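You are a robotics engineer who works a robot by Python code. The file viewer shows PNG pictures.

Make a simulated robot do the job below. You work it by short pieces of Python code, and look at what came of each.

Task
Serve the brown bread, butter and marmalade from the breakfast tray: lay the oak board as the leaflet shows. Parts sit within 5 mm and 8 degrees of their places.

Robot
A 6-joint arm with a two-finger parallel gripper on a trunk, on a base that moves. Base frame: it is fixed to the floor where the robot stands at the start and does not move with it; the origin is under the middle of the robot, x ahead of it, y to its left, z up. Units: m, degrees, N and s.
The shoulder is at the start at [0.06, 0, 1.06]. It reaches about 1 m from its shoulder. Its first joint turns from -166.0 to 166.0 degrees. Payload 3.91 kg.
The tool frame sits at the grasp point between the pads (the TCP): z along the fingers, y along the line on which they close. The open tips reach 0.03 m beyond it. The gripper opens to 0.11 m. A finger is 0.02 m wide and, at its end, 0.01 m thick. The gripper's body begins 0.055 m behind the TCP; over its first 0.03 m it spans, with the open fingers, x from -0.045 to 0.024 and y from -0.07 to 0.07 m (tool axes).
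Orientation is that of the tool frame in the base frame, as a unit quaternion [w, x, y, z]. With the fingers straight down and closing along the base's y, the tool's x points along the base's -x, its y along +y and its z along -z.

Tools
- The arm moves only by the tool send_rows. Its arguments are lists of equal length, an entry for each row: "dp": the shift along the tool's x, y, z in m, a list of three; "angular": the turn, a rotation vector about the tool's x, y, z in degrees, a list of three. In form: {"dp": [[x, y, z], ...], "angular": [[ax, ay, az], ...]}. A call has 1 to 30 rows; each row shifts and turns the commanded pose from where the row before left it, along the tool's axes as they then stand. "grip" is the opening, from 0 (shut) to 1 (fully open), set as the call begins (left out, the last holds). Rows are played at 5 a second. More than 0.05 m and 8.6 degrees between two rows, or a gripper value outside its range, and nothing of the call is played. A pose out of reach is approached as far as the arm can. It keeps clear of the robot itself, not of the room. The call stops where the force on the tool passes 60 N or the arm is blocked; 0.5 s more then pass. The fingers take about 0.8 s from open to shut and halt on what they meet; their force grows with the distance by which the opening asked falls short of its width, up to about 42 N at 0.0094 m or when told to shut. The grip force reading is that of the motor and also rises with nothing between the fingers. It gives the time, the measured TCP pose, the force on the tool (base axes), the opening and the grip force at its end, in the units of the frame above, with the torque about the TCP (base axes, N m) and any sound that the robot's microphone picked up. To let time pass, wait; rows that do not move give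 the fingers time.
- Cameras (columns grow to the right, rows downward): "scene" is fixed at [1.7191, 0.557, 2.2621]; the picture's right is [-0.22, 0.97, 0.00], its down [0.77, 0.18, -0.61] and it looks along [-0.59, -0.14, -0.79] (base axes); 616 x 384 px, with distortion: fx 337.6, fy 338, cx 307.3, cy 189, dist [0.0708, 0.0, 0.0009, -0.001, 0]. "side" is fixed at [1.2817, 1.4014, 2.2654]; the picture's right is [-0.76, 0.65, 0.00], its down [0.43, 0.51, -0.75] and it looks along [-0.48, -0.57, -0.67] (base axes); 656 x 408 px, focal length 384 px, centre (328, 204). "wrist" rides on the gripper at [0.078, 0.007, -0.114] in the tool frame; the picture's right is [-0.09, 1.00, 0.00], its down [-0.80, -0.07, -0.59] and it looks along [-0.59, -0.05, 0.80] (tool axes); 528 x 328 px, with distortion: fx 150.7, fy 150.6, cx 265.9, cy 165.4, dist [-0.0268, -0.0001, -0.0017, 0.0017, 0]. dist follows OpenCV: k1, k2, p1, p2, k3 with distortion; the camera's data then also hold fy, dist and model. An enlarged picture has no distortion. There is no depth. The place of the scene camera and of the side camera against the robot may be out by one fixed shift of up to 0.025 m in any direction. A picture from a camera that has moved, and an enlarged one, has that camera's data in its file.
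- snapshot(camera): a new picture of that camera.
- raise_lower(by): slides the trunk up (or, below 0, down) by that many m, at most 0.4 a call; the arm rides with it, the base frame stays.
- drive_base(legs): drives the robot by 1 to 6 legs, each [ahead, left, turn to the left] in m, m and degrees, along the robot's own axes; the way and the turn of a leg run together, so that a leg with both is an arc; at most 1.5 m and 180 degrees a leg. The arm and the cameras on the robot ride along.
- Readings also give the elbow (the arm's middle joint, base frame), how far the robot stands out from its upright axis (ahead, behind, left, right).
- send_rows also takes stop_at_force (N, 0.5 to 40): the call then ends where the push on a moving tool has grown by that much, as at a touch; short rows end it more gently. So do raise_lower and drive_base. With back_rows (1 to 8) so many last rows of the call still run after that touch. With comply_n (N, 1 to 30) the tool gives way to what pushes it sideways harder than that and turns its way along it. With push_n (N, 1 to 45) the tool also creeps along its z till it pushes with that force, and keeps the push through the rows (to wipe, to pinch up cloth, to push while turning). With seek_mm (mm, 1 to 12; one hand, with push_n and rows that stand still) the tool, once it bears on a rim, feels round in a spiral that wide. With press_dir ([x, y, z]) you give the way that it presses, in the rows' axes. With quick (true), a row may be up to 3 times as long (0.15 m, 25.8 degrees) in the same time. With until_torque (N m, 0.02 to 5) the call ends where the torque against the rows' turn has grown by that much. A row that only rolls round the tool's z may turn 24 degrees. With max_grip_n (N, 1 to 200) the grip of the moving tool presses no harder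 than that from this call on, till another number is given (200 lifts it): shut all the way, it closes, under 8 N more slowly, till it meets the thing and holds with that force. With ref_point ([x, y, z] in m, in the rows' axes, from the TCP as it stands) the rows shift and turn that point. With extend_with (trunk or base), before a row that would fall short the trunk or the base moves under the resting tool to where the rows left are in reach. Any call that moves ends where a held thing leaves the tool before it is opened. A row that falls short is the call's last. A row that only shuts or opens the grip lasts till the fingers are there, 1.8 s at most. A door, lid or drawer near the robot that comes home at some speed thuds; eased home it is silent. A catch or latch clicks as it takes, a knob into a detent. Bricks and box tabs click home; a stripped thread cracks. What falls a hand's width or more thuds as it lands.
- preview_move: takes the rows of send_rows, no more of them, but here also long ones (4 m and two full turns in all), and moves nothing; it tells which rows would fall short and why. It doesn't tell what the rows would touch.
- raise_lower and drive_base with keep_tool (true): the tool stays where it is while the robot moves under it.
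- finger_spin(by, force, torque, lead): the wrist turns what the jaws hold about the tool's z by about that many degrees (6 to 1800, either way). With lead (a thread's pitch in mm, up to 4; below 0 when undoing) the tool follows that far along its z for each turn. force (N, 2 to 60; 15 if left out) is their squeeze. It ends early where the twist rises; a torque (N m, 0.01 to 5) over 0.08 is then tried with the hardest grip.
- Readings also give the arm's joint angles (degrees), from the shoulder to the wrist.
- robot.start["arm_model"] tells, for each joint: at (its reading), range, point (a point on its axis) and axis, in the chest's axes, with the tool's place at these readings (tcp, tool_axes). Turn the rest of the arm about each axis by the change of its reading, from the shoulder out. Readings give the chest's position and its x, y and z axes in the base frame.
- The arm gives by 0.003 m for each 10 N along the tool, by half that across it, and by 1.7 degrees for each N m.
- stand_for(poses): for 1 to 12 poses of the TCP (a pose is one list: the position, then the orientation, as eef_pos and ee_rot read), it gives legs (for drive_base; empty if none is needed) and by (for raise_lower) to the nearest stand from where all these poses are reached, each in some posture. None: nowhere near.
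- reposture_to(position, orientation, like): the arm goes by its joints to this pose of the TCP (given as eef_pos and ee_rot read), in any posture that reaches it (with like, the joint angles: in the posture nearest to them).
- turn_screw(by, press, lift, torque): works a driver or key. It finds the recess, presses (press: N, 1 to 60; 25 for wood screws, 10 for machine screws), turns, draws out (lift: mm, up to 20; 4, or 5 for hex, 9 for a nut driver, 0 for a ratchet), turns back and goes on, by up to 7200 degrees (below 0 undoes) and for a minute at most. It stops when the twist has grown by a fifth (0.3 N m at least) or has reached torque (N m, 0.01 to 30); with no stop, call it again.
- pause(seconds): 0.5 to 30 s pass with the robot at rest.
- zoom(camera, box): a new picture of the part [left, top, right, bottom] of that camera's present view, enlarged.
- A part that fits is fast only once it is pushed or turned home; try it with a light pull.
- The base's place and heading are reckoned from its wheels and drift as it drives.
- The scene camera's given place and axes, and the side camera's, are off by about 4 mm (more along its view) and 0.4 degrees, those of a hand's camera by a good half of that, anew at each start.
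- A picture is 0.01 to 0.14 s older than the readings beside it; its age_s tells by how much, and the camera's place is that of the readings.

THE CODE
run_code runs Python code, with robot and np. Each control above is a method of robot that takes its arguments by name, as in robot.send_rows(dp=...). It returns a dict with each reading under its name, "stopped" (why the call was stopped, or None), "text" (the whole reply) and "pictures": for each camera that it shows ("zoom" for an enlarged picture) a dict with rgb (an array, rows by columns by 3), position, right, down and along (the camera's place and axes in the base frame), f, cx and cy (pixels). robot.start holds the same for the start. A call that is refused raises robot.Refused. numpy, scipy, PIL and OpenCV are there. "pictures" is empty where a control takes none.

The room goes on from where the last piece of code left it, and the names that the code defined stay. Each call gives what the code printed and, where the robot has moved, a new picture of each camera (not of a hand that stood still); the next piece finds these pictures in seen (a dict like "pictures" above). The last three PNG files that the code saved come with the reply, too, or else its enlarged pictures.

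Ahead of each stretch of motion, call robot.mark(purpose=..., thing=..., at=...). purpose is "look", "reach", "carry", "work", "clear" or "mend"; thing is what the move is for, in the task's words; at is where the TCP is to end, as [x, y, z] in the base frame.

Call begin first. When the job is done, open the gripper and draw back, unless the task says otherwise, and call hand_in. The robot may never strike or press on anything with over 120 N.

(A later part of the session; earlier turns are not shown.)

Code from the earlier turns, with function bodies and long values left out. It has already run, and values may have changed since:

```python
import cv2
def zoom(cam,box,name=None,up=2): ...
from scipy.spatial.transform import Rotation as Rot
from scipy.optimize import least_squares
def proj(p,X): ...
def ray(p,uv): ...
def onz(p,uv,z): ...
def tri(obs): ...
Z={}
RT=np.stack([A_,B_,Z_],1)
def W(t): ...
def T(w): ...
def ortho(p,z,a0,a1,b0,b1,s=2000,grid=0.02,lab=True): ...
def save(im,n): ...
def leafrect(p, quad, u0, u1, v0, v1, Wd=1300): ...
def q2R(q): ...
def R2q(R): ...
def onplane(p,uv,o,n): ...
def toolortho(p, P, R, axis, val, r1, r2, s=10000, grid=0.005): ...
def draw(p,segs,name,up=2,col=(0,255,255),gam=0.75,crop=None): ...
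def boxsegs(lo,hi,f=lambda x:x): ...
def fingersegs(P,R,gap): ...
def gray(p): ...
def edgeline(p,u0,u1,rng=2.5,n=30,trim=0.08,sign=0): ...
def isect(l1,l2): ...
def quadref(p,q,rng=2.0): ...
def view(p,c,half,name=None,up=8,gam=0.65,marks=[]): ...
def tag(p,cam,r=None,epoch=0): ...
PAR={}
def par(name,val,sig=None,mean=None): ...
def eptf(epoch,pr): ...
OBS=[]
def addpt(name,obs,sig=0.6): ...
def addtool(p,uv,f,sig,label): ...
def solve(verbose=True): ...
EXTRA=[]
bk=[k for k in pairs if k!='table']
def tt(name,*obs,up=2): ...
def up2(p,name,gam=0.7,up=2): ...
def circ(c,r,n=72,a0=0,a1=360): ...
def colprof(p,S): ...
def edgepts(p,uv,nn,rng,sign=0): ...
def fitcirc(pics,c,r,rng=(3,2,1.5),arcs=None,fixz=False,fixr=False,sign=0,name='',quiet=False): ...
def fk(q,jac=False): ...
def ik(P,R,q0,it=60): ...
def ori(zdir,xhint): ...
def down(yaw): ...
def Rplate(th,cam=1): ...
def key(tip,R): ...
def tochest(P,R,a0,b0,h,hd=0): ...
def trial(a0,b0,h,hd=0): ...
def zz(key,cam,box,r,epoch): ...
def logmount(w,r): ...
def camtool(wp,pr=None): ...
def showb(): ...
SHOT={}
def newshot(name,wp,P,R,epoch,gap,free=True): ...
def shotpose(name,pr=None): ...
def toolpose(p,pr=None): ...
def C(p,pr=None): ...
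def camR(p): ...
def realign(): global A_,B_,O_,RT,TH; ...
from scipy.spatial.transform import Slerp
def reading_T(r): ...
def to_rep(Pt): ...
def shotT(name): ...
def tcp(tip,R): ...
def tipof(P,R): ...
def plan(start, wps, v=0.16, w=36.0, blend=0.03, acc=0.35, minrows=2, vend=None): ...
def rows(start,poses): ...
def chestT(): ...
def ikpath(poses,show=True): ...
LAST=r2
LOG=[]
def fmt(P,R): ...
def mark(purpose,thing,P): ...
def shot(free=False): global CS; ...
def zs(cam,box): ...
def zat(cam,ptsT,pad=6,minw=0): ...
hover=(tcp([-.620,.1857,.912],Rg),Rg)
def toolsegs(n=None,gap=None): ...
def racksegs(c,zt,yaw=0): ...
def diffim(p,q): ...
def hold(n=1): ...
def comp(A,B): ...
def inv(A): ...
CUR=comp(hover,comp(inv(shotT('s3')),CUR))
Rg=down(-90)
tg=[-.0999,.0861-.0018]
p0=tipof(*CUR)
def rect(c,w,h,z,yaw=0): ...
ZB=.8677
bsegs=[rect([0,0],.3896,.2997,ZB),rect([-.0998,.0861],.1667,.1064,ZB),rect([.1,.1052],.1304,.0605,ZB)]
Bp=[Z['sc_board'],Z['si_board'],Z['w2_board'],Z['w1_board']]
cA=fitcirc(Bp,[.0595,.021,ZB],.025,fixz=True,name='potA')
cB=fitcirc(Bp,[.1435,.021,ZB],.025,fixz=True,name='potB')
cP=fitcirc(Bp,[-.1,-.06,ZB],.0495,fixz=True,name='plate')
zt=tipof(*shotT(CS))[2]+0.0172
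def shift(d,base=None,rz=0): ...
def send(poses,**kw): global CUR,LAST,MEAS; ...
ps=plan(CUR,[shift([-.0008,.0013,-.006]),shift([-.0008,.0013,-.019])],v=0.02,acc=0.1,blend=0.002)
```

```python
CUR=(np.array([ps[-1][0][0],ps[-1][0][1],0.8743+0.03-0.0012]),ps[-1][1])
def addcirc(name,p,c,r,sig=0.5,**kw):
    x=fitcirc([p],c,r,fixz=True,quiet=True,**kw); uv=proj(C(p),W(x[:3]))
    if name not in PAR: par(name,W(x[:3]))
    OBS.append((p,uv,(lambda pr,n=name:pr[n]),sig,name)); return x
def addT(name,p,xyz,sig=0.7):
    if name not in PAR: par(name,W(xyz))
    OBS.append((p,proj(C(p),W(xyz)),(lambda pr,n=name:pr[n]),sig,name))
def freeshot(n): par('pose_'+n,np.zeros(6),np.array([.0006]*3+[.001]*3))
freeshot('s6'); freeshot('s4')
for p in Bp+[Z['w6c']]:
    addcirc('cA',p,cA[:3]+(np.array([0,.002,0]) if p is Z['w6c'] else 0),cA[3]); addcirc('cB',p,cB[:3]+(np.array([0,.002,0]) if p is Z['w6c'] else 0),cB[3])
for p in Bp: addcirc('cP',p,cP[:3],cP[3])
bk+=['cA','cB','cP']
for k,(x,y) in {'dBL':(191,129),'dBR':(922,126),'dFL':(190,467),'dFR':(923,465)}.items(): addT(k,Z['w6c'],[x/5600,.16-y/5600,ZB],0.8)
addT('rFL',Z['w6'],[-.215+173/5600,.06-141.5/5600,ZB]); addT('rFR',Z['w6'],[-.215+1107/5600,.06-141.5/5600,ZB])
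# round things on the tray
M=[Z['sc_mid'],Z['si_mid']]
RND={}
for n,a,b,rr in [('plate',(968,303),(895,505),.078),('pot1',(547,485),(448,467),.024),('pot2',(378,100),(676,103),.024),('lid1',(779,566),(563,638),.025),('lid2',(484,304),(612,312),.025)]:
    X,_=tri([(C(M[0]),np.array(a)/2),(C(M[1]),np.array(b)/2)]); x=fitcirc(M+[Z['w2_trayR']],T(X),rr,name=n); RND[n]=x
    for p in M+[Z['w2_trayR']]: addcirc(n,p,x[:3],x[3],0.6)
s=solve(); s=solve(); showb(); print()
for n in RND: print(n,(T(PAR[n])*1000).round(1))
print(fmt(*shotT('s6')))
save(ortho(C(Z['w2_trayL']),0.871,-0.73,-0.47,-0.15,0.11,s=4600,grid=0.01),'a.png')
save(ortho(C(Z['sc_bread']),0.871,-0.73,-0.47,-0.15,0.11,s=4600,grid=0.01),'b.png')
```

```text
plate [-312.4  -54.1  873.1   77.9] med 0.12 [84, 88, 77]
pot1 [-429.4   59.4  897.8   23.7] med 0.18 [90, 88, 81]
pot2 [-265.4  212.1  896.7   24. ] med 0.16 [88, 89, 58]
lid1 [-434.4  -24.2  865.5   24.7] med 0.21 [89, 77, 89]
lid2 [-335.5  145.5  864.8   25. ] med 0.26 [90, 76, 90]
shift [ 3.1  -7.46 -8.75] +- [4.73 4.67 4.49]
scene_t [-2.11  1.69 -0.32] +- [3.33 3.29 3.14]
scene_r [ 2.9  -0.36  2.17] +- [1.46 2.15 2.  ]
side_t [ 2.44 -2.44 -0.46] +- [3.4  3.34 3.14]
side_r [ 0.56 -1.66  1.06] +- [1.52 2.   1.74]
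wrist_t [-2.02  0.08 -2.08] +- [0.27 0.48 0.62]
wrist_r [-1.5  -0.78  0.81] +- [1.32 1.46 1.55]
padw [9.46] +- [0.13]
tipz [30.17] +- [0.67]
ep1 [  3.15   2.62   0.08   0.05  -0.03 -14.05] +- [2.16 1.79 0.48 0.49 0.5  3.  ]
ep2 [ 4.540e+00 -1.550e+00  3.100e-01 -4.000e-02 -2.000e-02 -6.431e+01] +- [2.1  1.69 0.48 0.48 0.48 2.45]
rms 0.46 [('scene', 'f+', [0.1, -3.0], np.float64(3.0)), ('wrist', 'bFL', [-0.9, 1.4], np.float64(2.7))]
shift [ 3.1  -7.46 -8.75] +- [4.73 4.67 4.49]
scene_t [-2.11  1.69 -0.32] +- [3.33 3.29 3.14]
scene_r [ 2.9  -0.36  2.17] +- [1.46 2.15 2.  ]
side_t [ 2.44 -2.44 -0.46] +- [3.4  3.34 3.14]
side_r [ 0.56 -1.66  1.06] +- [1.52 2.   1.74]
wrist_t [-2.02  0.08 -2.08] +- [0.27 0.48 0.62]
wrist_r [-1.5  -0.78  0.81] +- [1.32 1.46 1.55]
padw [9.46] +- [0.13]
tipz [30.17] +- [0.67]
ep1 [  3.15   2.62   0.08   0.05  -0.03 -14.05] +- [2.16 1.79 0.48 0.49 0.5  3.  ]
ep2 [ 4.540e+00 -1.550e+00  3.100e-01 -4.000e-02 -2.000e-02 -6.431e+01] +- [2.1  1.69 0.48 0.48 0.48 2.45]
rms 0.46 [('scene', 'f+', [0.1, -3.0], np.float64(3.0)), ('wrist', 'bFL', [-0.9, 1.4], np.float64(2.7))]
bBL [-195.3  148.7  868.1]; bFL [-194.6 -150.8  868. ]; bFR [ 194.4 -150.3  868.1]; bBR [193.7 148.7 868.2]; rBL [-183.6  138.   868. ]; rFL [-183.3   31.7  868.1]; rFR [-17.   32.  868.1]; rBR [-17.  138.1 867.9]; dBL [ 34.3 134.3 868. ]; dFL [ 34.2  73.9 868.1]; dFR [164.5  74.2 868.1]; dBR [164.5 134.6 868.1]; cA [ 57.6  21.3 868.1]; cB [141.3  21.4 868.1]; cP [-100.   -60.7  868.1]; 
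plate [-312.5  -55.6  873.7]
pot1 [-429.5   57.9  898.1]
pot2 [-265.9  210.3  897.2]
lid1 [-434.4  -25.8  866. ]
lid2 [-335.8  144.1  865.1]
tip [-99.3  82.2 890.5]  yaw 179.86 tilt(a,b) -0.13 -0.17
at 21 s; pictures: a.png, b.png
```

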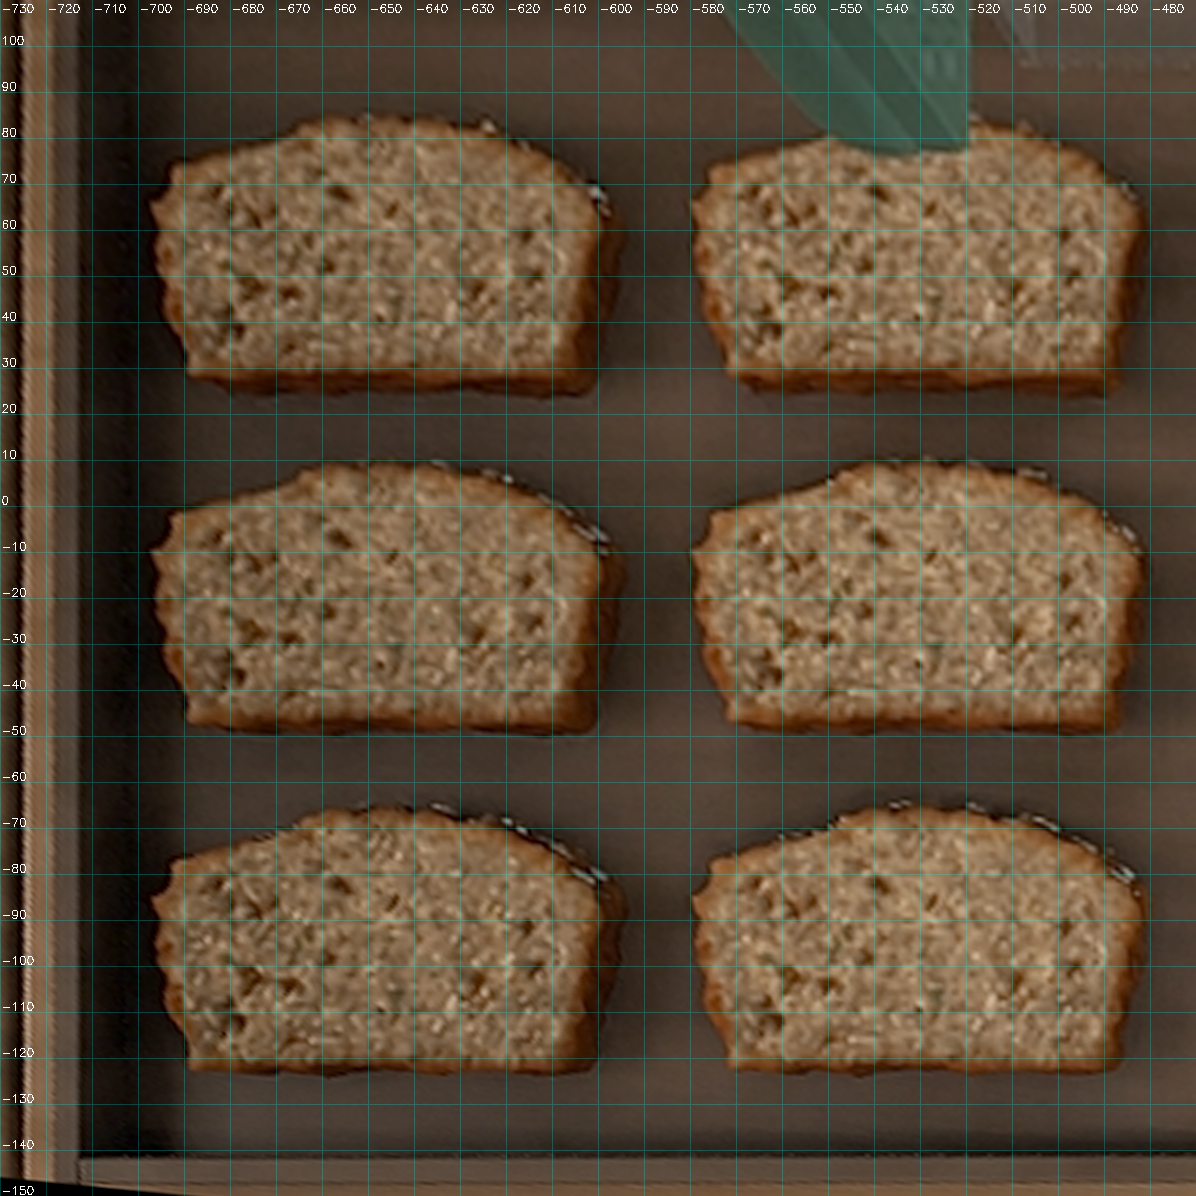

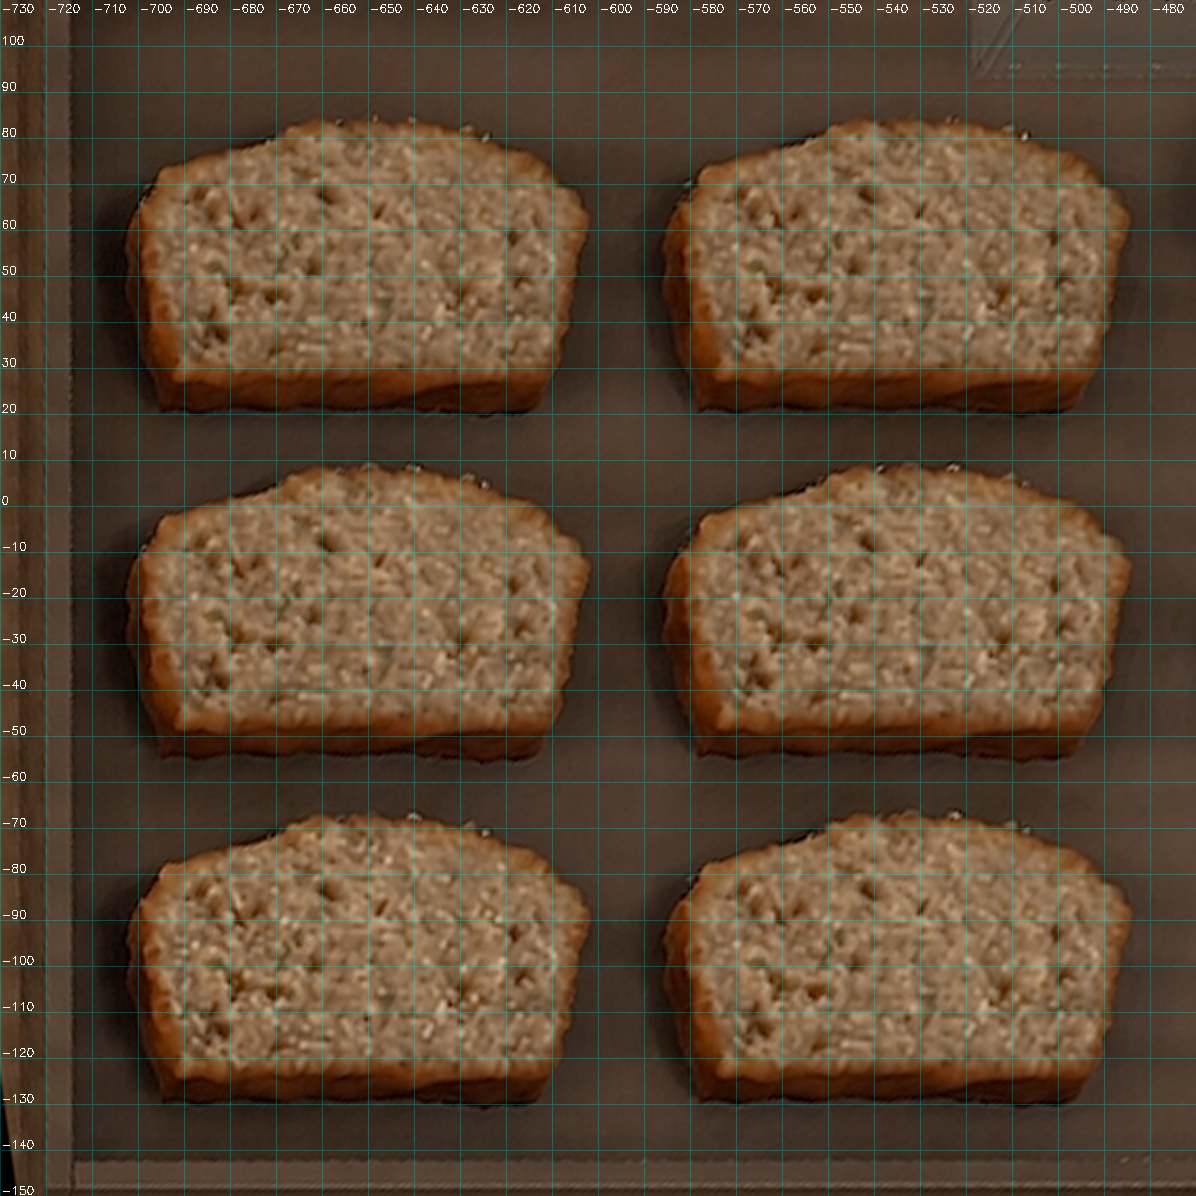

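```python
def refresh():
    global CUR,MEAS
    m=reading_T(LAST); CUR=comp(comp(m,inv(MEAS)),CUR); MEAS=m
def gort(p,z,c,h,s=3000):
    im=ortho(C(p),z,c[0]-h[0],c[0]+h[0]+1e-7,c[1]-h[1],c[1]+h[1]+1e-7,s=s,grid=0).astype(np.float32).mean(2)
    return cv2.GaussianBlur(im,(0,0),s*0.0006)-cv2.GaussianBlur(im,(0,0),s*0.003)
def match(tp,p,z,c,h,m=0.008,s=3000):
    big=gort(p,z,c,[h[0]+m,h[1]+m],s); R=cv2.matchTemplate(big,tp,cv2.TM_CCOEFF_NORMED); y,x=np.unravel_index(R.argmax(),R.shape)
    sub=lambda f0,f1,f2:0.5*(f0-f2)/(f0-2*f1+f2)
    xx=x+(sub(*R[y,x-1:x+2]) if 0<x<R.shape[1]-1 else 0); yy=y+(sub(*R[y-1:y+2,x]) if 0<y<R.shape[0]-1 else 0)
    return np.array([c[0]+xx/s-m,c[1]-(yy/s-m)]),R.max()
SL={'FL':(-.651,-.095),'ML':(-.651,-.0195),'BL':(-.651,.056),'FR':(-.5335,-.095),'MR':(-.5335,-.0195),'BR':(-.5335,.056)}
hh=[.036,.016]
for n,c in SL.items():
    tp=gort(Z['sc_bread'],.870,c,hh); addT('sl'+n,Z['sc_bread'],[*c,.870],0.4)
    for k in ('w2_trayL','si_bread'):
        x,sc=match(tp,Z[k],.870,c,hh); print(n,k,((x-c)*1000).round(2),round(float(sc),2))
        if sc>0.5: addT('sl'+n,Z[k],[*x,.870],0.4)
EXTRA.append(lambda pr:(np.array([pr['sl'+k][2] for k in SL])-np.mean([pr['sl'+k][2] for k in SL]))/0.0003)
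s=solve(); realign(); refresh(); showb(); print()
for n in list(RND)+['sl'+k for k in SL]+['napFR','napFL','napBL','trayBL','dishBL']: print(n,(T(PAR[n])*1000).round(1))
print(fmt(*shotT('s6')),fmt(*CUR),fmt(*MEAS))
```

```text
FL w2_trayL [1.53 0.74] 0.9
FL si_bread [ 0.56 -0.46] 0.95
ML w2_trayL [1.65 0.46] 0.91
ML si_bread [ 0.57 -0.61] 0.95
BL w2_trayL [1.76 0.16] 0.91
BL si_bread [ 0.6  -0.82] 0.95
FR w2_trayL [1.15 0.7 ] 0.93
FR si_bread [ 0.5  -0.45] 0.94
MR w2_trayL [1.24 0.44] 0.93
MR si_bread [ 0.5  -0.62] 0.94
BR w2_trayL [1.35 0.16] 0.93
BR si_bread [ 0.52 -0.81] 0.94
shift [ 2.89 -7.64 -9.64] +- [4.71 4.61 4.35]
scene_t [-2.29  1.39 -0.36] +- [3.29 3.21 3.05]
scene_r [ 2.69 -0.46  2.21] +- [1.38 2.07 1.95]
side_t [ 2.6  -2.14 -0.49] +- [3.35 3.25 3.06]
side_r [ 0.2  -1.61  1.07] +- [1.4  1.96 1.68]
wrist_t [-2.04  0.09 -2.11] +- [0.26 0.48 0.62]
wrist_r [-1.47 -0.87  0.82] +- [1.3  1.42 1.54]
padw [9.46] +- [0.13]
tipz [30.17] +- [0.67]
ep1 [  2.96   2.71   0.08   0.05  -0.03 -14.01] +- [2.13 1.77 0.48 0.49 0.5  2.97]
ep2 [ 4.340e+00 -1.320e+00  3.400e-01 -6.000e-02 -3.000e-02 -6.425e+01] +- [2.06 1.66 0.49 0.48 0.48 2.36]
rms 0.44 [('scene', 'f+', [0.1, -3.1], np.float64(3.1)), ('wrist', 'bFL', [-0.8, 1.4], np.float64(2.7))]
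bBL [-194.5  149.8  868.2]; bFL [-194.4 -149.6  868.1]; bFR [ 194.6 -149.6  868.3]; bBR [194.3 149.3 868.4]; rBL [-182.9  139.2  868.2]; rFL [-182.7   33.   868.2]; rFR [-16.5  33.  868.2]; rBR [-16.3 139.1 868.1]; dBL [ 34.9 135.2 868.2]; dFL [ 34.8  74.8 868.2]; dFR [165.   74.9 868.2]; dBR [165.1 135.3 868.2]; cA [ 58.   22.2 868.2]; cB [141.7  22.1 868.3]; cP [-99.6 -59.6 868.2]; 
plate [-312.1  -54.2  873.8]
pot1 [-428.8   59.4  898.3]
pot2 [-265.1  211.4  897.4]
lid1 [-433.8  -24.3  866.1]
lid2 [-335.   145.4  865.4]
slFL [-649.9  -92.2  868.8]
slML [-649.7  -16.7  868.8]
slBL [-649.6   58.8  868.8]
slFR [-532.4  -92.4  868.8]
slMR [-532.2  -16.9  868.8]
slBR [-532.1   58.6  868.8]
napFR [-410.5 -129.9  858.1]
napFL [-458.7 -130.1  858.2]
napBL [-458.6   53.5  857.3]
trayBL [-718.7  252.7  870. ]
dishBL [-513.5  236.8  863.7]
tip [-98.7  83.4 890.6]  yaw 179.77 tilt(a,b) -0.13 -0.17 tip [-99.7  84.4 873.1]  yaw 179.88 tilt(a,b) -0.00 -0.00 tip [-99.6  86.  875. ]  yaw 179.71 tilt(a,b) 0.22 -0.26
at 21 s; pictures: none, as the robot has not moved
```

```python
ZB=.8682; ZF=.857
TP=np.radians(40)
Rpick=ori([0,-np.sin(TP),-np.cos(TP)],[0,1,0])
Mrot=np.array([[0,0,-1],[-1,0,0],[0,1,0]],float)  # slice axes (a,b,z on tray) -> in rack: u->-b, v->up, w->-a
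Rplace=Mrot@Rpick; print(Rplace.round(3),np.linalg.det(Mrot))
def slicegrasp(n,dz=0.0015):
    c=T(PAR['sl'+n]); return np.array([c[0]+.0003,c[1]+.008-.0094*np.cos(TP),ZF+dz+.0094*np.sin(TP)])
mark('clear','toast rack',shift([0,0,.034])[0])
r=send(hold()+plan(CUR,[shift([0,0,.034])],v=0.1,acc=0.3),grip=0.0505/0.11)
g=slicegrasp('FL'); mark('reach','first bread slice',tcp(g,Rpick))
Rm=ori([0,-.3,-1],[1,0,0])
ps=plan(CUR,[(tcp([-.16,.07,.955],down(-65)),down(-65)),(tcp([-.4,-.01,.97],Rm),Rm),(tcp(g+[0,0,.07],Rpick),Rpick),(tcp(g+[0,0,.022],Rpick),Rpick)],v=0.22,w=42,acc=0.4,blend=0.04); ikpath(ps)
dp,an=rows(CUR,ps); print(np.linalg.norm(dp,axis=1).max(),np.linalg.norm(an,axis=1).max()); print(robot.preview_move(dp=dp[:30],angular=an[:30])['text'])
if len(ps)<=30:
    r=send(ps,grip=0.103/0.11)
    shot(); print(fmt(*shotT(CS)))
    Z['w8']=zat('wrist',[[-.72,-.125,.857],[-.58,-.125,.857],[-.72,-.05,.857],[-.58,-.05,.857],[-.72,-.09,.91]])
    draw(C(Z['w8']),toolsegs(),'a.png')
```

```text
[[ 0.643  0.     0.766]
 [ 0.    -1.     0.   ]
 [ 0.766  0.    -0.643]] 1.0
t 22.8 tip [-99.4  86.2 908. ]  yaw 179.71 tilt(a,b) 0.22 -0.26 | err [0.3 1.8 0.9] [-0.26 -0.22 -0.16] | F [-0.   0.  -0.1] gap 0.0507 gf 0.0 q [20.8, 50.6, 0.0, 70.4, -0.3, 59.0, -21.1] None []
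rows 26 end q [ -36.   55.   73.   22.   87. -153.] margin [128.  63.  65. 142.  25.  19.] max step [4. 3. 2. 2. 2. 7.]
0.031236201442231232 8.33107492058204
every row is in reach
t 29.0 tip [-648.8  -90.9  887.3]  yaw 0.23 tilt(a,b) 0.39 -39.99 | err [0.8 0.5 0.7] [ 0.01 -0.19  0.24] | F [-0.5  0.7  0.2] gap 0.1029 gf 0.1 q [-35.8, 54.8, 0.0, 73.3, 21.7, 86.6, -153.0] None []
tip [-649.5  -90.8  888.1]  yaw 0.13 tilt(a,b) 0.29 -39.97
at 29 s; pictures: scene, wrist, side, a.png
```

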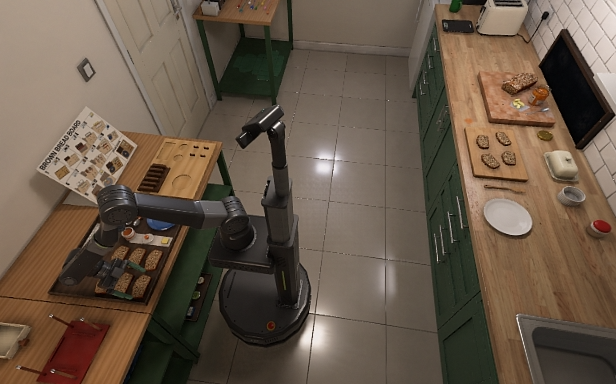

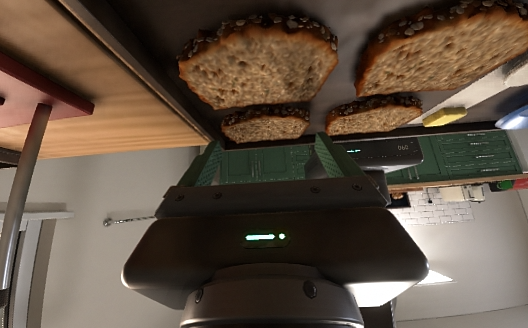

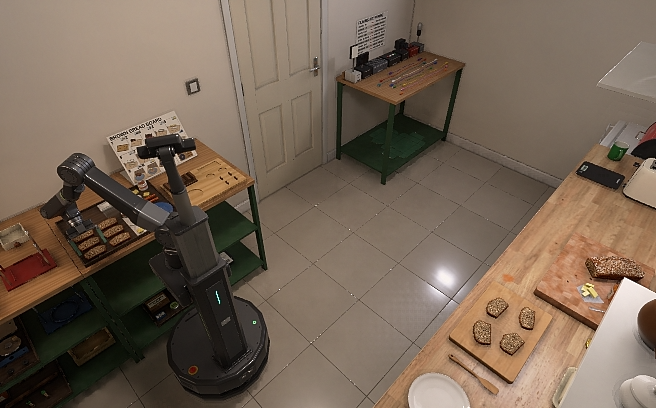

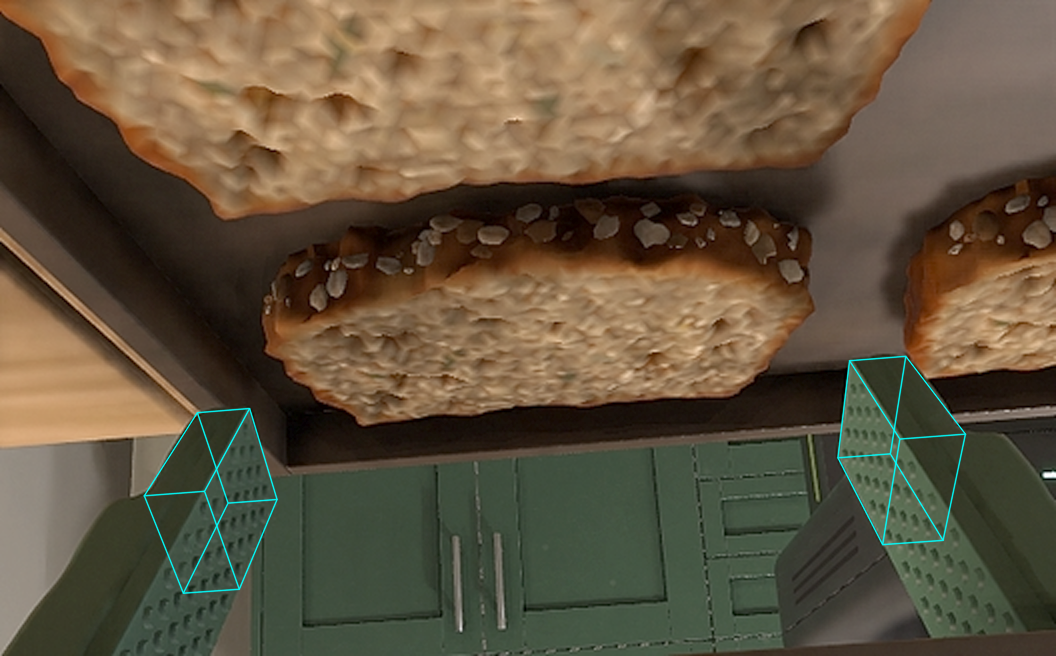

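```python
def locate(obs,n=None,st_=0.0015,sr=0.0015,verbose=True):
    n=n or CS; S=SHOT[n]
    def res(d):
        S['d']=d; out=[d[:3]/st_,d[3:]/sr]; cache={}
        for p,uv,X,sg in obs:
            if id(p) not in cache: cache[id(p)]=C(p)
            out.append((proj(cache[id(p)],X)-uv)/sg)
        return np.concatenate(out)
    S['d']=np.zeros(6); before=shotT(n)
    s=least_squares(res,np.zeros(6),loss='soft_l1',x_scale=1e-3); S['d']=s.x
    sd=np.sqrt(np.diag(np.linalg.inv(s.jac.T@s.jac)))
    if verbose: print('located',fmt(*shotT(n)),'moved',((tipof(*shotT(n))-tipof(*before))*1000).round(1),'rms',np.sqrt(np.mean(s.fun[6:]**2)).round(2),'sd',(sd*1000).round(1),len(obs))
    return shotT(n)
ZS=float(np.mean([T(PAR['sl'+k])[2] for k in SL]))
PATCH=[(-.024,-.008),(0,-.008),(.024,-.008),(-.02,.01),(0.0,.012),(.02,.01)]
SC={k:T(PAR['sl'+k])[:2] for k in SL}
TPL={(k,o):gort(Z['sc_bread'],ZS,SC[k]+o,[.012,.009]) for k in SL for o in PATCH}
def sliceobs(names,pics=None,thr=0.6):
    obs=[]; out={}
    for k in names:
        c=SC[k]; p=zat('wrist',[[c[0]+x,c[1]+y,ZS] for x in(-.05,.05) for y in(-.03,.03)],pad=3); out[k]=p; cp=C(p)
        for o in PATCH:
            x,sc=match(TPL[k,o],p,ZS,c+o,[.012,.009],m=0.007); uv=proj(cp,W([*x,ZS]))
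            if sc>thr and 5<uv[0]<523 and 5<uv[1]<323:
                d=np.linalg.norm(W([*x,ZS])-cp['position']); obs.append((p,uv,W([*(c+o),ZS]),max(0.6,0.0003*p['f']/d)))
                print(k,((x-c-o)*1000).round(1),round(float(sc),2),end=' | ')
    print(); return obs,out
obs,pp=sliceobs(['FL','ML','FR','MR']); L=locate(obs)
print('cmd',fmt(*CUR))
def footprint(P,R,gap,z=None):
    f=lambda x:W(P+x@R.T); w=0.0094
    return boxsegs([-w,gap/2,0.003],[w,gap/2+.0093,.03],f)+boxsegs([-w,-gap/2-.0093,0.003],[w,-gap/2,.03],f)
save(ortho(C(pp['FL']),ZS,-0.72,-0.58,-0.13,-0.05,s=9000,grid=0.01),'a.png')
save(ortho(C(pp['ML']),ZS,-0.72,-0.58,-0.055,0.025,s=9000,grid=0.01),'b.png')
draw(C(Z['w8']),footprint(tcp(g,Rpick),Rpick,.103),'c.png')
```

```text
FL [-1.6 -4.6] 0.73 | FL [-1.4 -5.2] 0.84 | FL [-0.9 -4.3] 0.74 | FL [-1.3 -4.6] 0.84 | FL [-0.9 -5. ] 0.78 | ML [-1.5 -3.3] 0.82 | ML [-1.2 -3.8] 0.88 | ML [-0.8 -3.3] 0.83 | ML [-1.5 -3.1] 0.77 | ML [-1.3 -3.3] 0.88 | ML [-0.9 -3.7] 0.87 | FR [ 0.3 -4.3] 0.78 | FR [ 0.8 -4.9] 0.8 | FR [ 1.  -4.2] 0.71 | FR [ 0.6 -4.1] 0.61 | FR [ 0.8 -4.4] 0.83 | FR [ 1.3 -4.9] 0.78 | MR [ 0.4 -3.1] 0.85 | MR [ 1.1 -3.6] 0.86 | MR [ 1.2 -3.1] 0.78 | MR [ 0.6 -3. ] 0.76 | MR [ 1.  -3.2] 0.88 | MR [ 1.6 -3.6] 0.81 | 
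located tip [-648.4  -89.   886.7]  yaw 0.15 tilt(a,b) 0.33 -40.01 moved [ 1.1  1.8 -1.4] rms 0.91 sd [0.1 0.1 0.1 1.2 1.1 1. ] 23
cmd tip [-649.6  -91.4  886.5]  yaw 0.00 tilt(a,b) 0.00 -40.00
at 29 s; pictures: a.png, b.png, c.png
```

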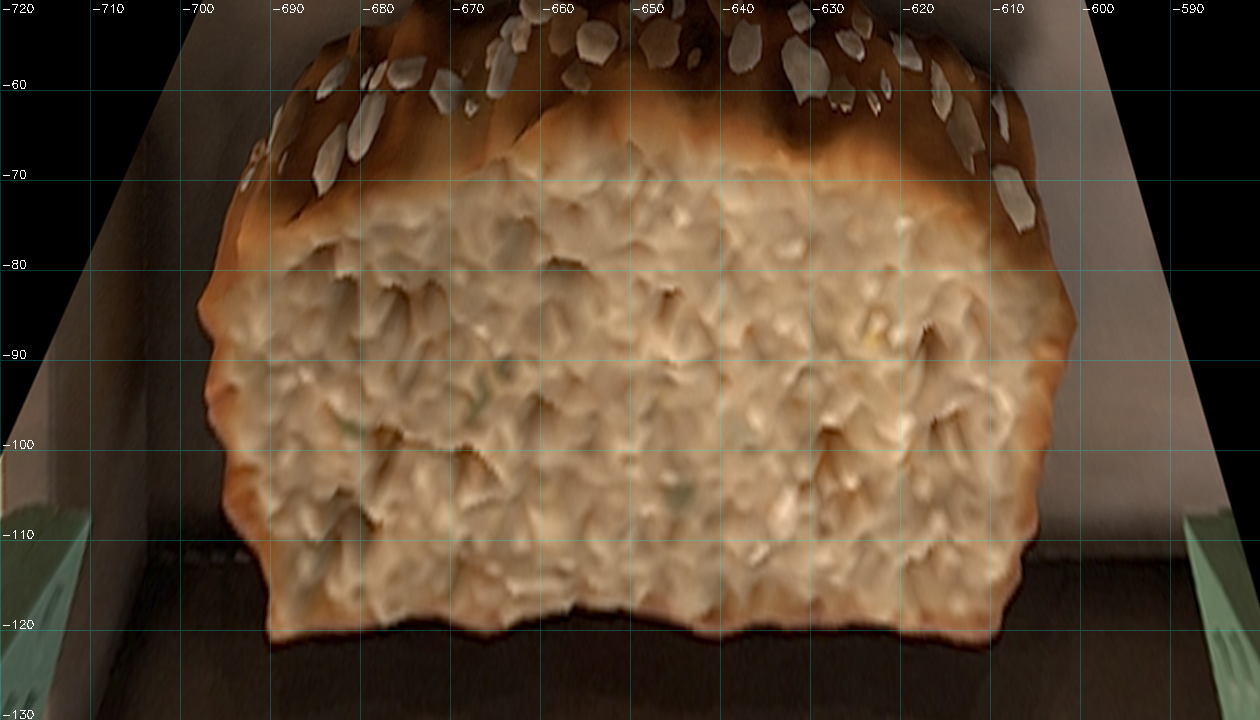

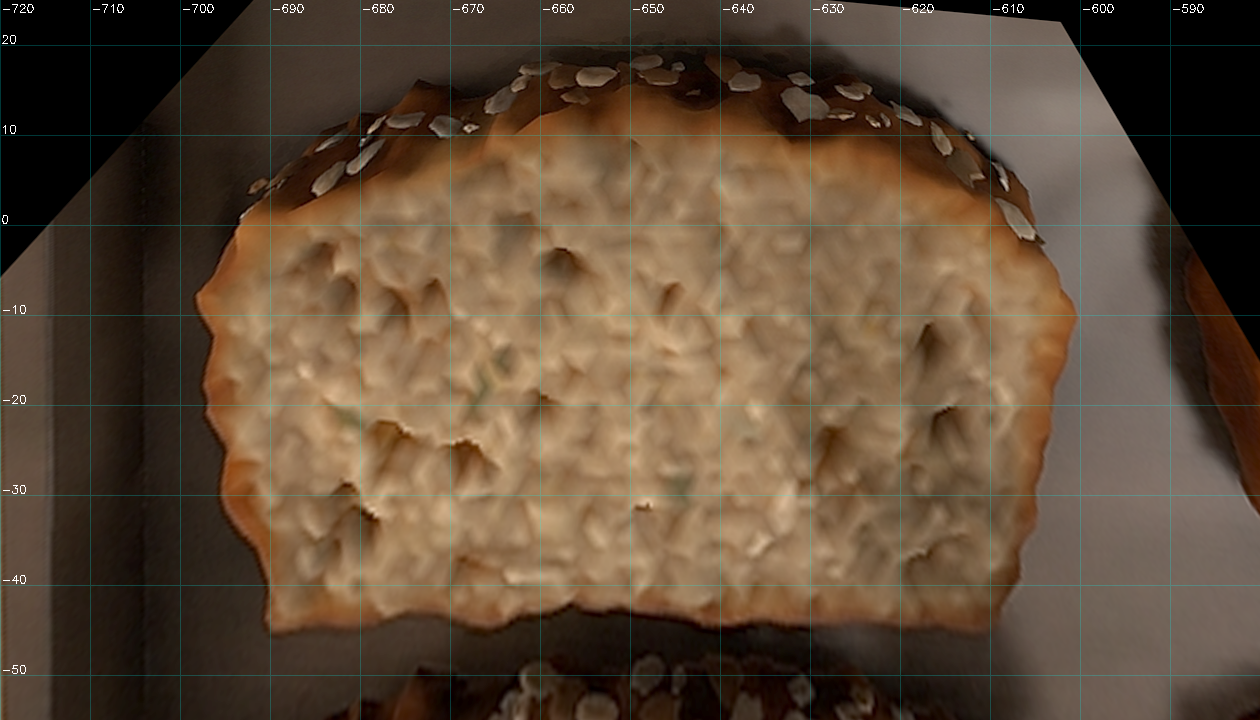

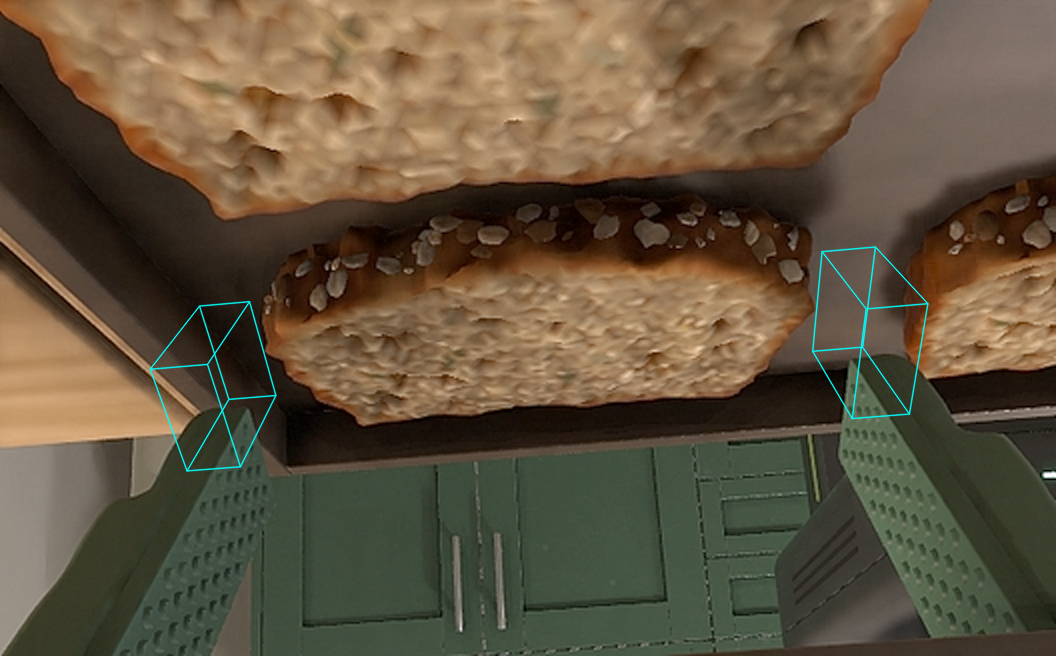

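```python
ZF=.856
def aim(L,tip,R=None,rotmin=0.3):
    # commanded pose that takes the located hand L to the wanted tip place / orientation
    Rc=CUR[1]
    if R is not None:
        e=Rot.from_matrix(R@L[1].T)
        if np.degrees(e.magnitude())>rotmin: Rc=e.as_matrix()@Rc
    return (tcp(tipof(*CUR)+np.array(tip)-tipof(*L),Rc),Rc)
_send=send
def send(poses,**kw):
    global CUR
    c0=CUR; b0=tipof(*MEAS)-tipof(*CUR); r=_send(poses,**kw)
    if r['stopped'] and 'commanded pose now lies' in r['stopped']:
        pts=np.array([tipof(*c0)]+[tipof(*p) for p in poses]); Rs=[c0[1]]+[p[1] for p in poses]
        tt_=np.linspace(0,len(pts)-1,1000); D=np.stack([np.interp(tt_,np.arange(len(pts)),pts[:,i]) for i in range(3)],1)
        j=np.argmin(np.linalg.norm(D-(tipof(*MEAS)-b0*[1,1,0.5]),axis=1)); R=Rs[int(round(tt_[j]))]; CUR=(tcp(D[j],R),R)
    return r
def slicegrasp(n,dz=0.0015):
    c=SC[n]; return np.array([c[0]+.0007,c[1]+.0072-.0094*np.cos(TP),ZF+dz+.0094*np.sin(TP)])
g=slicegrasp('FL'); e=aim(L,g)
ps=plan(CUR,[shift([0,0,.012],e),e],v=0.025,acc=0.1,blend=0.003)
r=send(ps,stop_at_force=4)
if not r['stopped']:
    r=send(hold(),grip=0,max_grip_n=10)
shot(); obs,pp=sliceobs(['ML','FR','MR']); L=locate(obs); LG=L
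Z['w9']=zat('wrist',[[-.72,-.125,.857],[-.58,-.125,.857],[-.72,-.05,.857],[-.58,-.05,.857],[-.72,-.09,.89]])
draw(C(Z['w9']),toolsegs(),'a.png')
save(ortho(C(Z['w9']),ZS,-0.72,-0.58,-0.13,-0.03,s=9000,grid=0.01),'b.png')
```

```text
t 30.6 tip [-650.3  -94.7  865. ]  yaw -0.07 tilt(a,b) -0.02 -40.08 | err [ 0.1 -0.   1.6] [-0.08 -0.04 -0.07] | F [ 0.1 -0.   2.1] gap 0.1029 gf 0.1 q [-36.1, 56.9, 0.0, 73.8, 22.0, 84.1, -153.8] None []
t 31.6 tip [-650.   -94.4  865. ]  yaw 0.03 tilt(a,b) 0.12 -39.98 | err [0.4 0.3 1.6] [ 0.02 -0.09  0.03] | F [-1.  -0.1  3.5] gap 0.0971 gf 9.9 q [-36.0, 57.0, 0.0, 73.7, 22.0, 84.1, -153.8] None ['mean force: [0.64, 0.58, 3.28]']
ML [-1.5 -3.1] 0.78 | ML [-1.3 -3.8] 0.85 | ML [-0.6 -3.1] 0.78 | ML [-1.6 -2.8] 0.7 | ML [-1.3 -3.1] 0.86 | ML [-0.7 -3.6] 0.82 | FR [ 0.5 -4.6] 0.66 | FR [ 1.3 -5.4] 0.74 | FR [ 1.6 -4.7] 0.62 | FR [ 1.4 -4.9] 0.78 | FR [ 2.1 -5.5] 0.72 | MR [ 1.  -3.3] 0.82 | MR [ 2.1 -3.9] 0.81 | MR [ 2.3 -3.5] 0.7 | MR [ 1.4 -3.1] 0.66 | MR [ 1.9 -3.4] 0.77 | 
located tip [-649.1  -92.5  863.7]  yaw 0.06 tilt(a,b) 0.14 -40.04 moved [ 1.1  1.3 -1.3] rms 0.82 sd [0.1 0.2 0.2 1.5 1.1 1.2] 16
at 32 s; pictures: scene, wrist, side, a.png, b.png
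```

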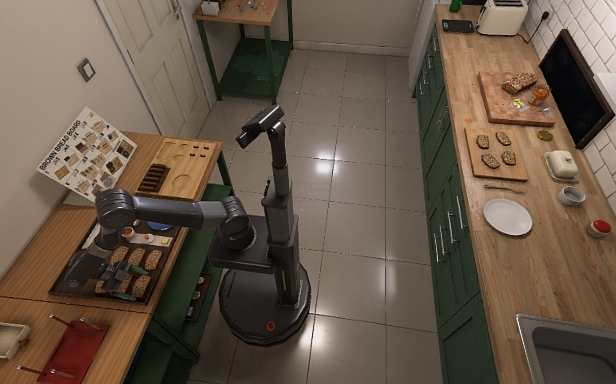

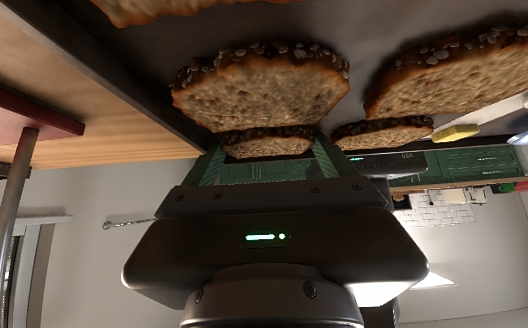

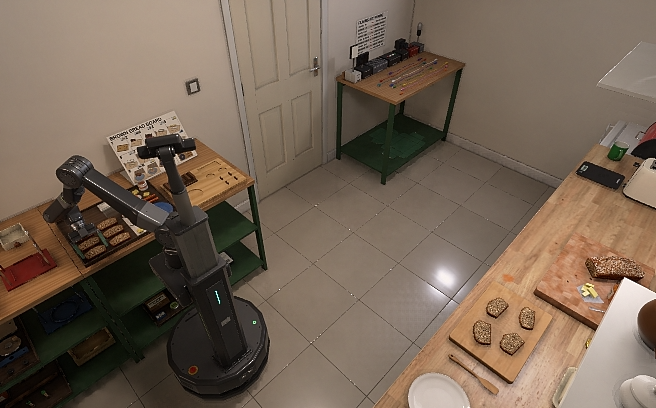

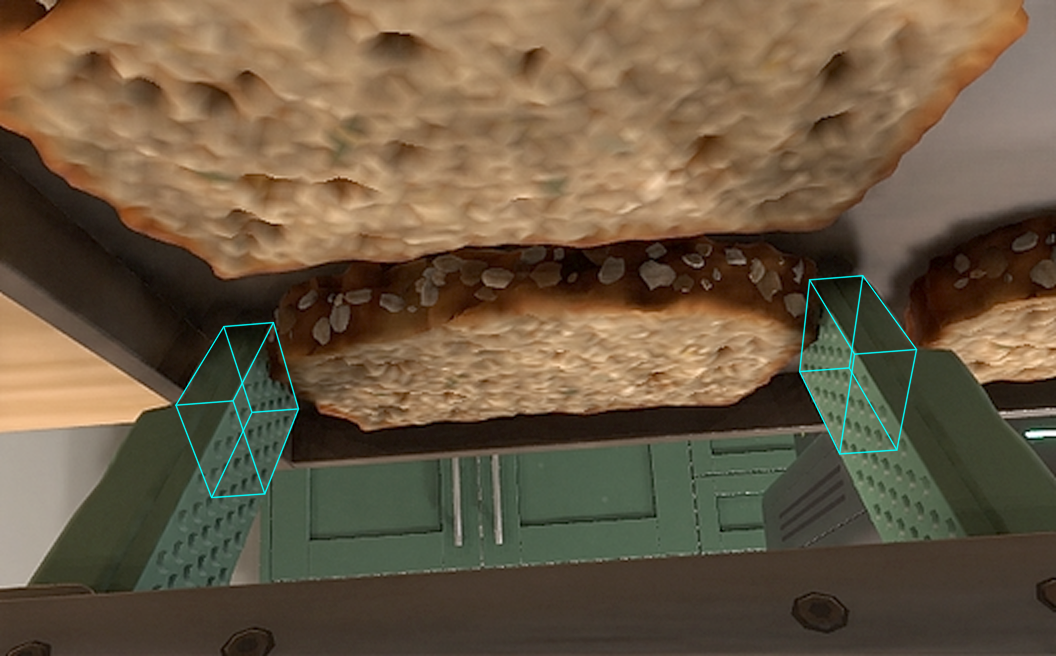

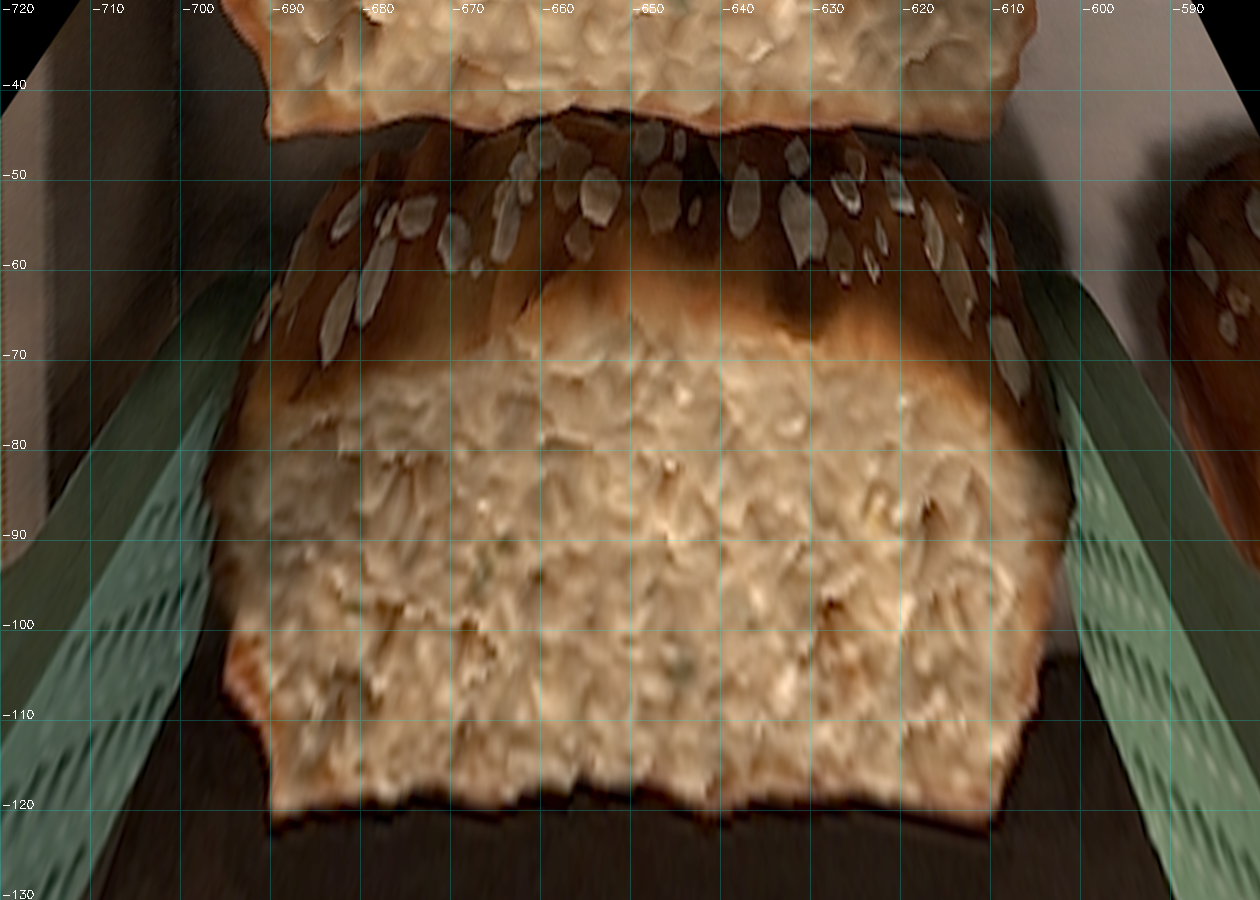

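```python
ZF=.857
def boxpts(lo,hi,n=4):
    g=np.stack(np.meshgrid(*[np.linspace(lo[i],hi[i],max(2,int((hi[i]-lo[i])/0.008)+1)) for i in range(3)],indexing='ij'),-1).reshape(-1,3)
    on=np.any((abs(g-lo)<1e-9)|(abs(g-hi)<1e-9),1); return g[on]
def handpts(gap):
    o=gap/2
    return {'tips':np.vstack([boxpts([-.01,o,.003],[.01,o+.0098,.0305]),boxpts([-.01,-o-.0098,.003],[.01,-o,.0305])]),
     'fing':np.vstack([boxpts([-.011,o,-.055],[.011,o+.015,.003]),boxpts([-.011,-o-.015,-.055],[.011,-o,.003])]),
     'body':np.vstack([boxpts([-.024,-max(.061,o+.016),-.1],[.024,max(.061,o+.016),-.055]),boxpts([-.047,-.02,-.1],[-.024,.02,-.057])]),
     'cam':boxpts([.06,-.012,-.14],[.1,.026,-.098]),'wrist':boxpts([-.045,-.045,-.25],[.045,.045,-.1])}
OBST={'tray':(-.715,-.23,-.14,.25,.857),'wallL':(-.72,-.714,-.146,.256,.871),'wallR':(-.228,-.22,-.146,.256,.871),'wallF':(-.72,-.22,-.146,-.139,.871),'wallB':(-.72,-.22,.247,.256,.871),
'board':(-.195,.195,-.15,.15,.8682),'rack':(-.182,-.017,.052,.12,.8915),'pot1':(-.453,-.405,.035,.084,.899),'pot2':(-.29,-.241,.187,.236,.899),'lid1':(-.443,-.425,-.033,-.015,.881),'lid2':(-.344,-.326,.136,.155,.881),
'cover':(-.513,-.385,.104,.164,.884),'cknob':(-.459,-.439,.124,.144,.899),'dish':(-.514,-.385,.178,.238,.871),'spoons':(-.39,-.25,.045,.098,.878),'plate':(-.39,-.234,-.132,.024,.875),'rests':(.08,.155,-.125,-.03,.884),
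'red':(-1.1,-.8,-.2,.2,1.02),'table':(-.8,.225,-.175,.46,.851)}
for k in SL: OBST['sl'+k]=(SC[k][0]-.0485,SC[k][0]+.0495,SC[k][1]-.029,SC[k][1]+.03,.870)
def clear(poses,gap,held=None,skip=(),show=4):
    hp=handpts(gap); res={}
    if held is not None: hp['held']=held
    for i,(P,R) in enumerate(poses):
        for n,pts in hp.items():
            X=P+pts@R.T
            for k,(a0,a1,b0,b1,z) in OBST.items():
                if k in skip: continue
                d=np.sqrt(np.maximum(np.maximum(a0-X[:,0],X[:,0]-a1),0)**2+np.maximum(np.maximum(b0-X[:,1],X[:,1]-b1),0)**2+np.maximum(X[:,2]-z,0)**2).min()
                if d<res.get((n,k),(9,))[0]: res[n,k]=(d,i)
            m=(X[:,0]>-.3)&(X[:,0]<.135)&(X[:,2]<1.14)
            if m.any():
                d=((.262+(X[m,2]-.855)*.58-X[m,1])*.865).min()
                if d<res.get((n,'leaflet'),(9,))[0]: res[n,'leaflet']=(d,i)
    o=sorted(res.items(),key=lambda kv:kv[1][0])[:show]; print('clear',[(k,round(float(v[0])*1000,1),v[1]) for k,v in o]); return o[0][1][0]
def slice_inhand(n,L): return comp(inv(L),(np.array([SC[n][0]+.0005,SC[n][1]-.0288,.8633]),np.eye(3)))
SLOT=[-.0997+(i-2)*.0301 for i in range(5)]; ZR=.8695
def slotpose(i,H,dz): return comp((np.array([SLOT[i],.086,ZR+dz]),Mrot),inv(H))
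def slicepts(H): return H[0]+boxpts([-.045,0,-.0065],[.045,.057,.0065])@H[1].T
H=slice_inhand('FL',LG); print(H[0].round(4)); OBST.pop('slFL')
def carry_slice(i,H,name):
    hv=slotpose(i,H,.028); fin=slotpose(i,H,0); print(fmt(*hv))
    mark('carry',name,fin[0])
    up=shift([0,0,.075]); Rm=Slerp([0,1],Rot.from_matrix([Rpick,Rplace]))(0.5).as_matrix(); t0=tipof(*CUR); t1=tipof(*hv)
    mid=(tcp([(t0[0]+t1[0])/2,(t0[1]+t1[1])/2,.985],Rm),Rm)
    ps=plan(CUR,[up,mid,shift([0,0,.05],hv),hv],v=0.19,w=38,acc=0.3,blend=0.035); ikpath(ps); return ps,hv
ps,hv=carry_slice(4,H,'first bread slice')
d=clear(ps[3:],.097,slicepts(H))
if d>0.004:
    r=send(ps); shot(); print(fmt(*shotT(CS)))
    Z['w10']=zat('wrist',[[-.11,.025,.87],[-.11,.145,.87],[-.01,.025,.87],[-.01,.145,.87],[-.04,.03,.95],[-.04,.14,.95]])
    up2(Z['w10'],'a.png')
    Z['sc10']=zat('scene',[[-.2,.01,.868],[0,.15,.96]],minw=90); up2(Z['sc10'],'b.png')
```

```text
[-0.0216 -0.0003  0.0486]
tip [-39.9  85.7 926. ]  yaw -90.08 tilt(a,b) 49.96 -0.16
rows 23 end q [ 14.  53.  90. -72.  51. -49.] margin [128.  61.  57.  92.  26.  18.] max step [3. 3. 3. 7. 3. 8.]
clear [(('held', 'rack'), 6.0, 19), (('held', 'board'), 29.3, 19), (('tips', 'rack'), 30.1, 19), (('fing', 'rack'), 45.7, 19)]
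t 37.3 tip [-40.2  87.8 927.2]  yaw -89.79 tilt(a,b) 50.19 0.12 | err [-0.3  2.1  1.1] [-0.07 -0.23  0.29] | F [ 1.   0.4 -0.7] gap 0.0971 gf 9.3 q [13.9, 53.2, 0.0, 89.6, -72.6, 51.1, -48.8] None []
tip [-40.1  87.7 926.3]  yaw -89.80 tilt(a,b) 50.16 0.13
at 37 s; pictures: scene, wrist, side, a.png, b.png
```

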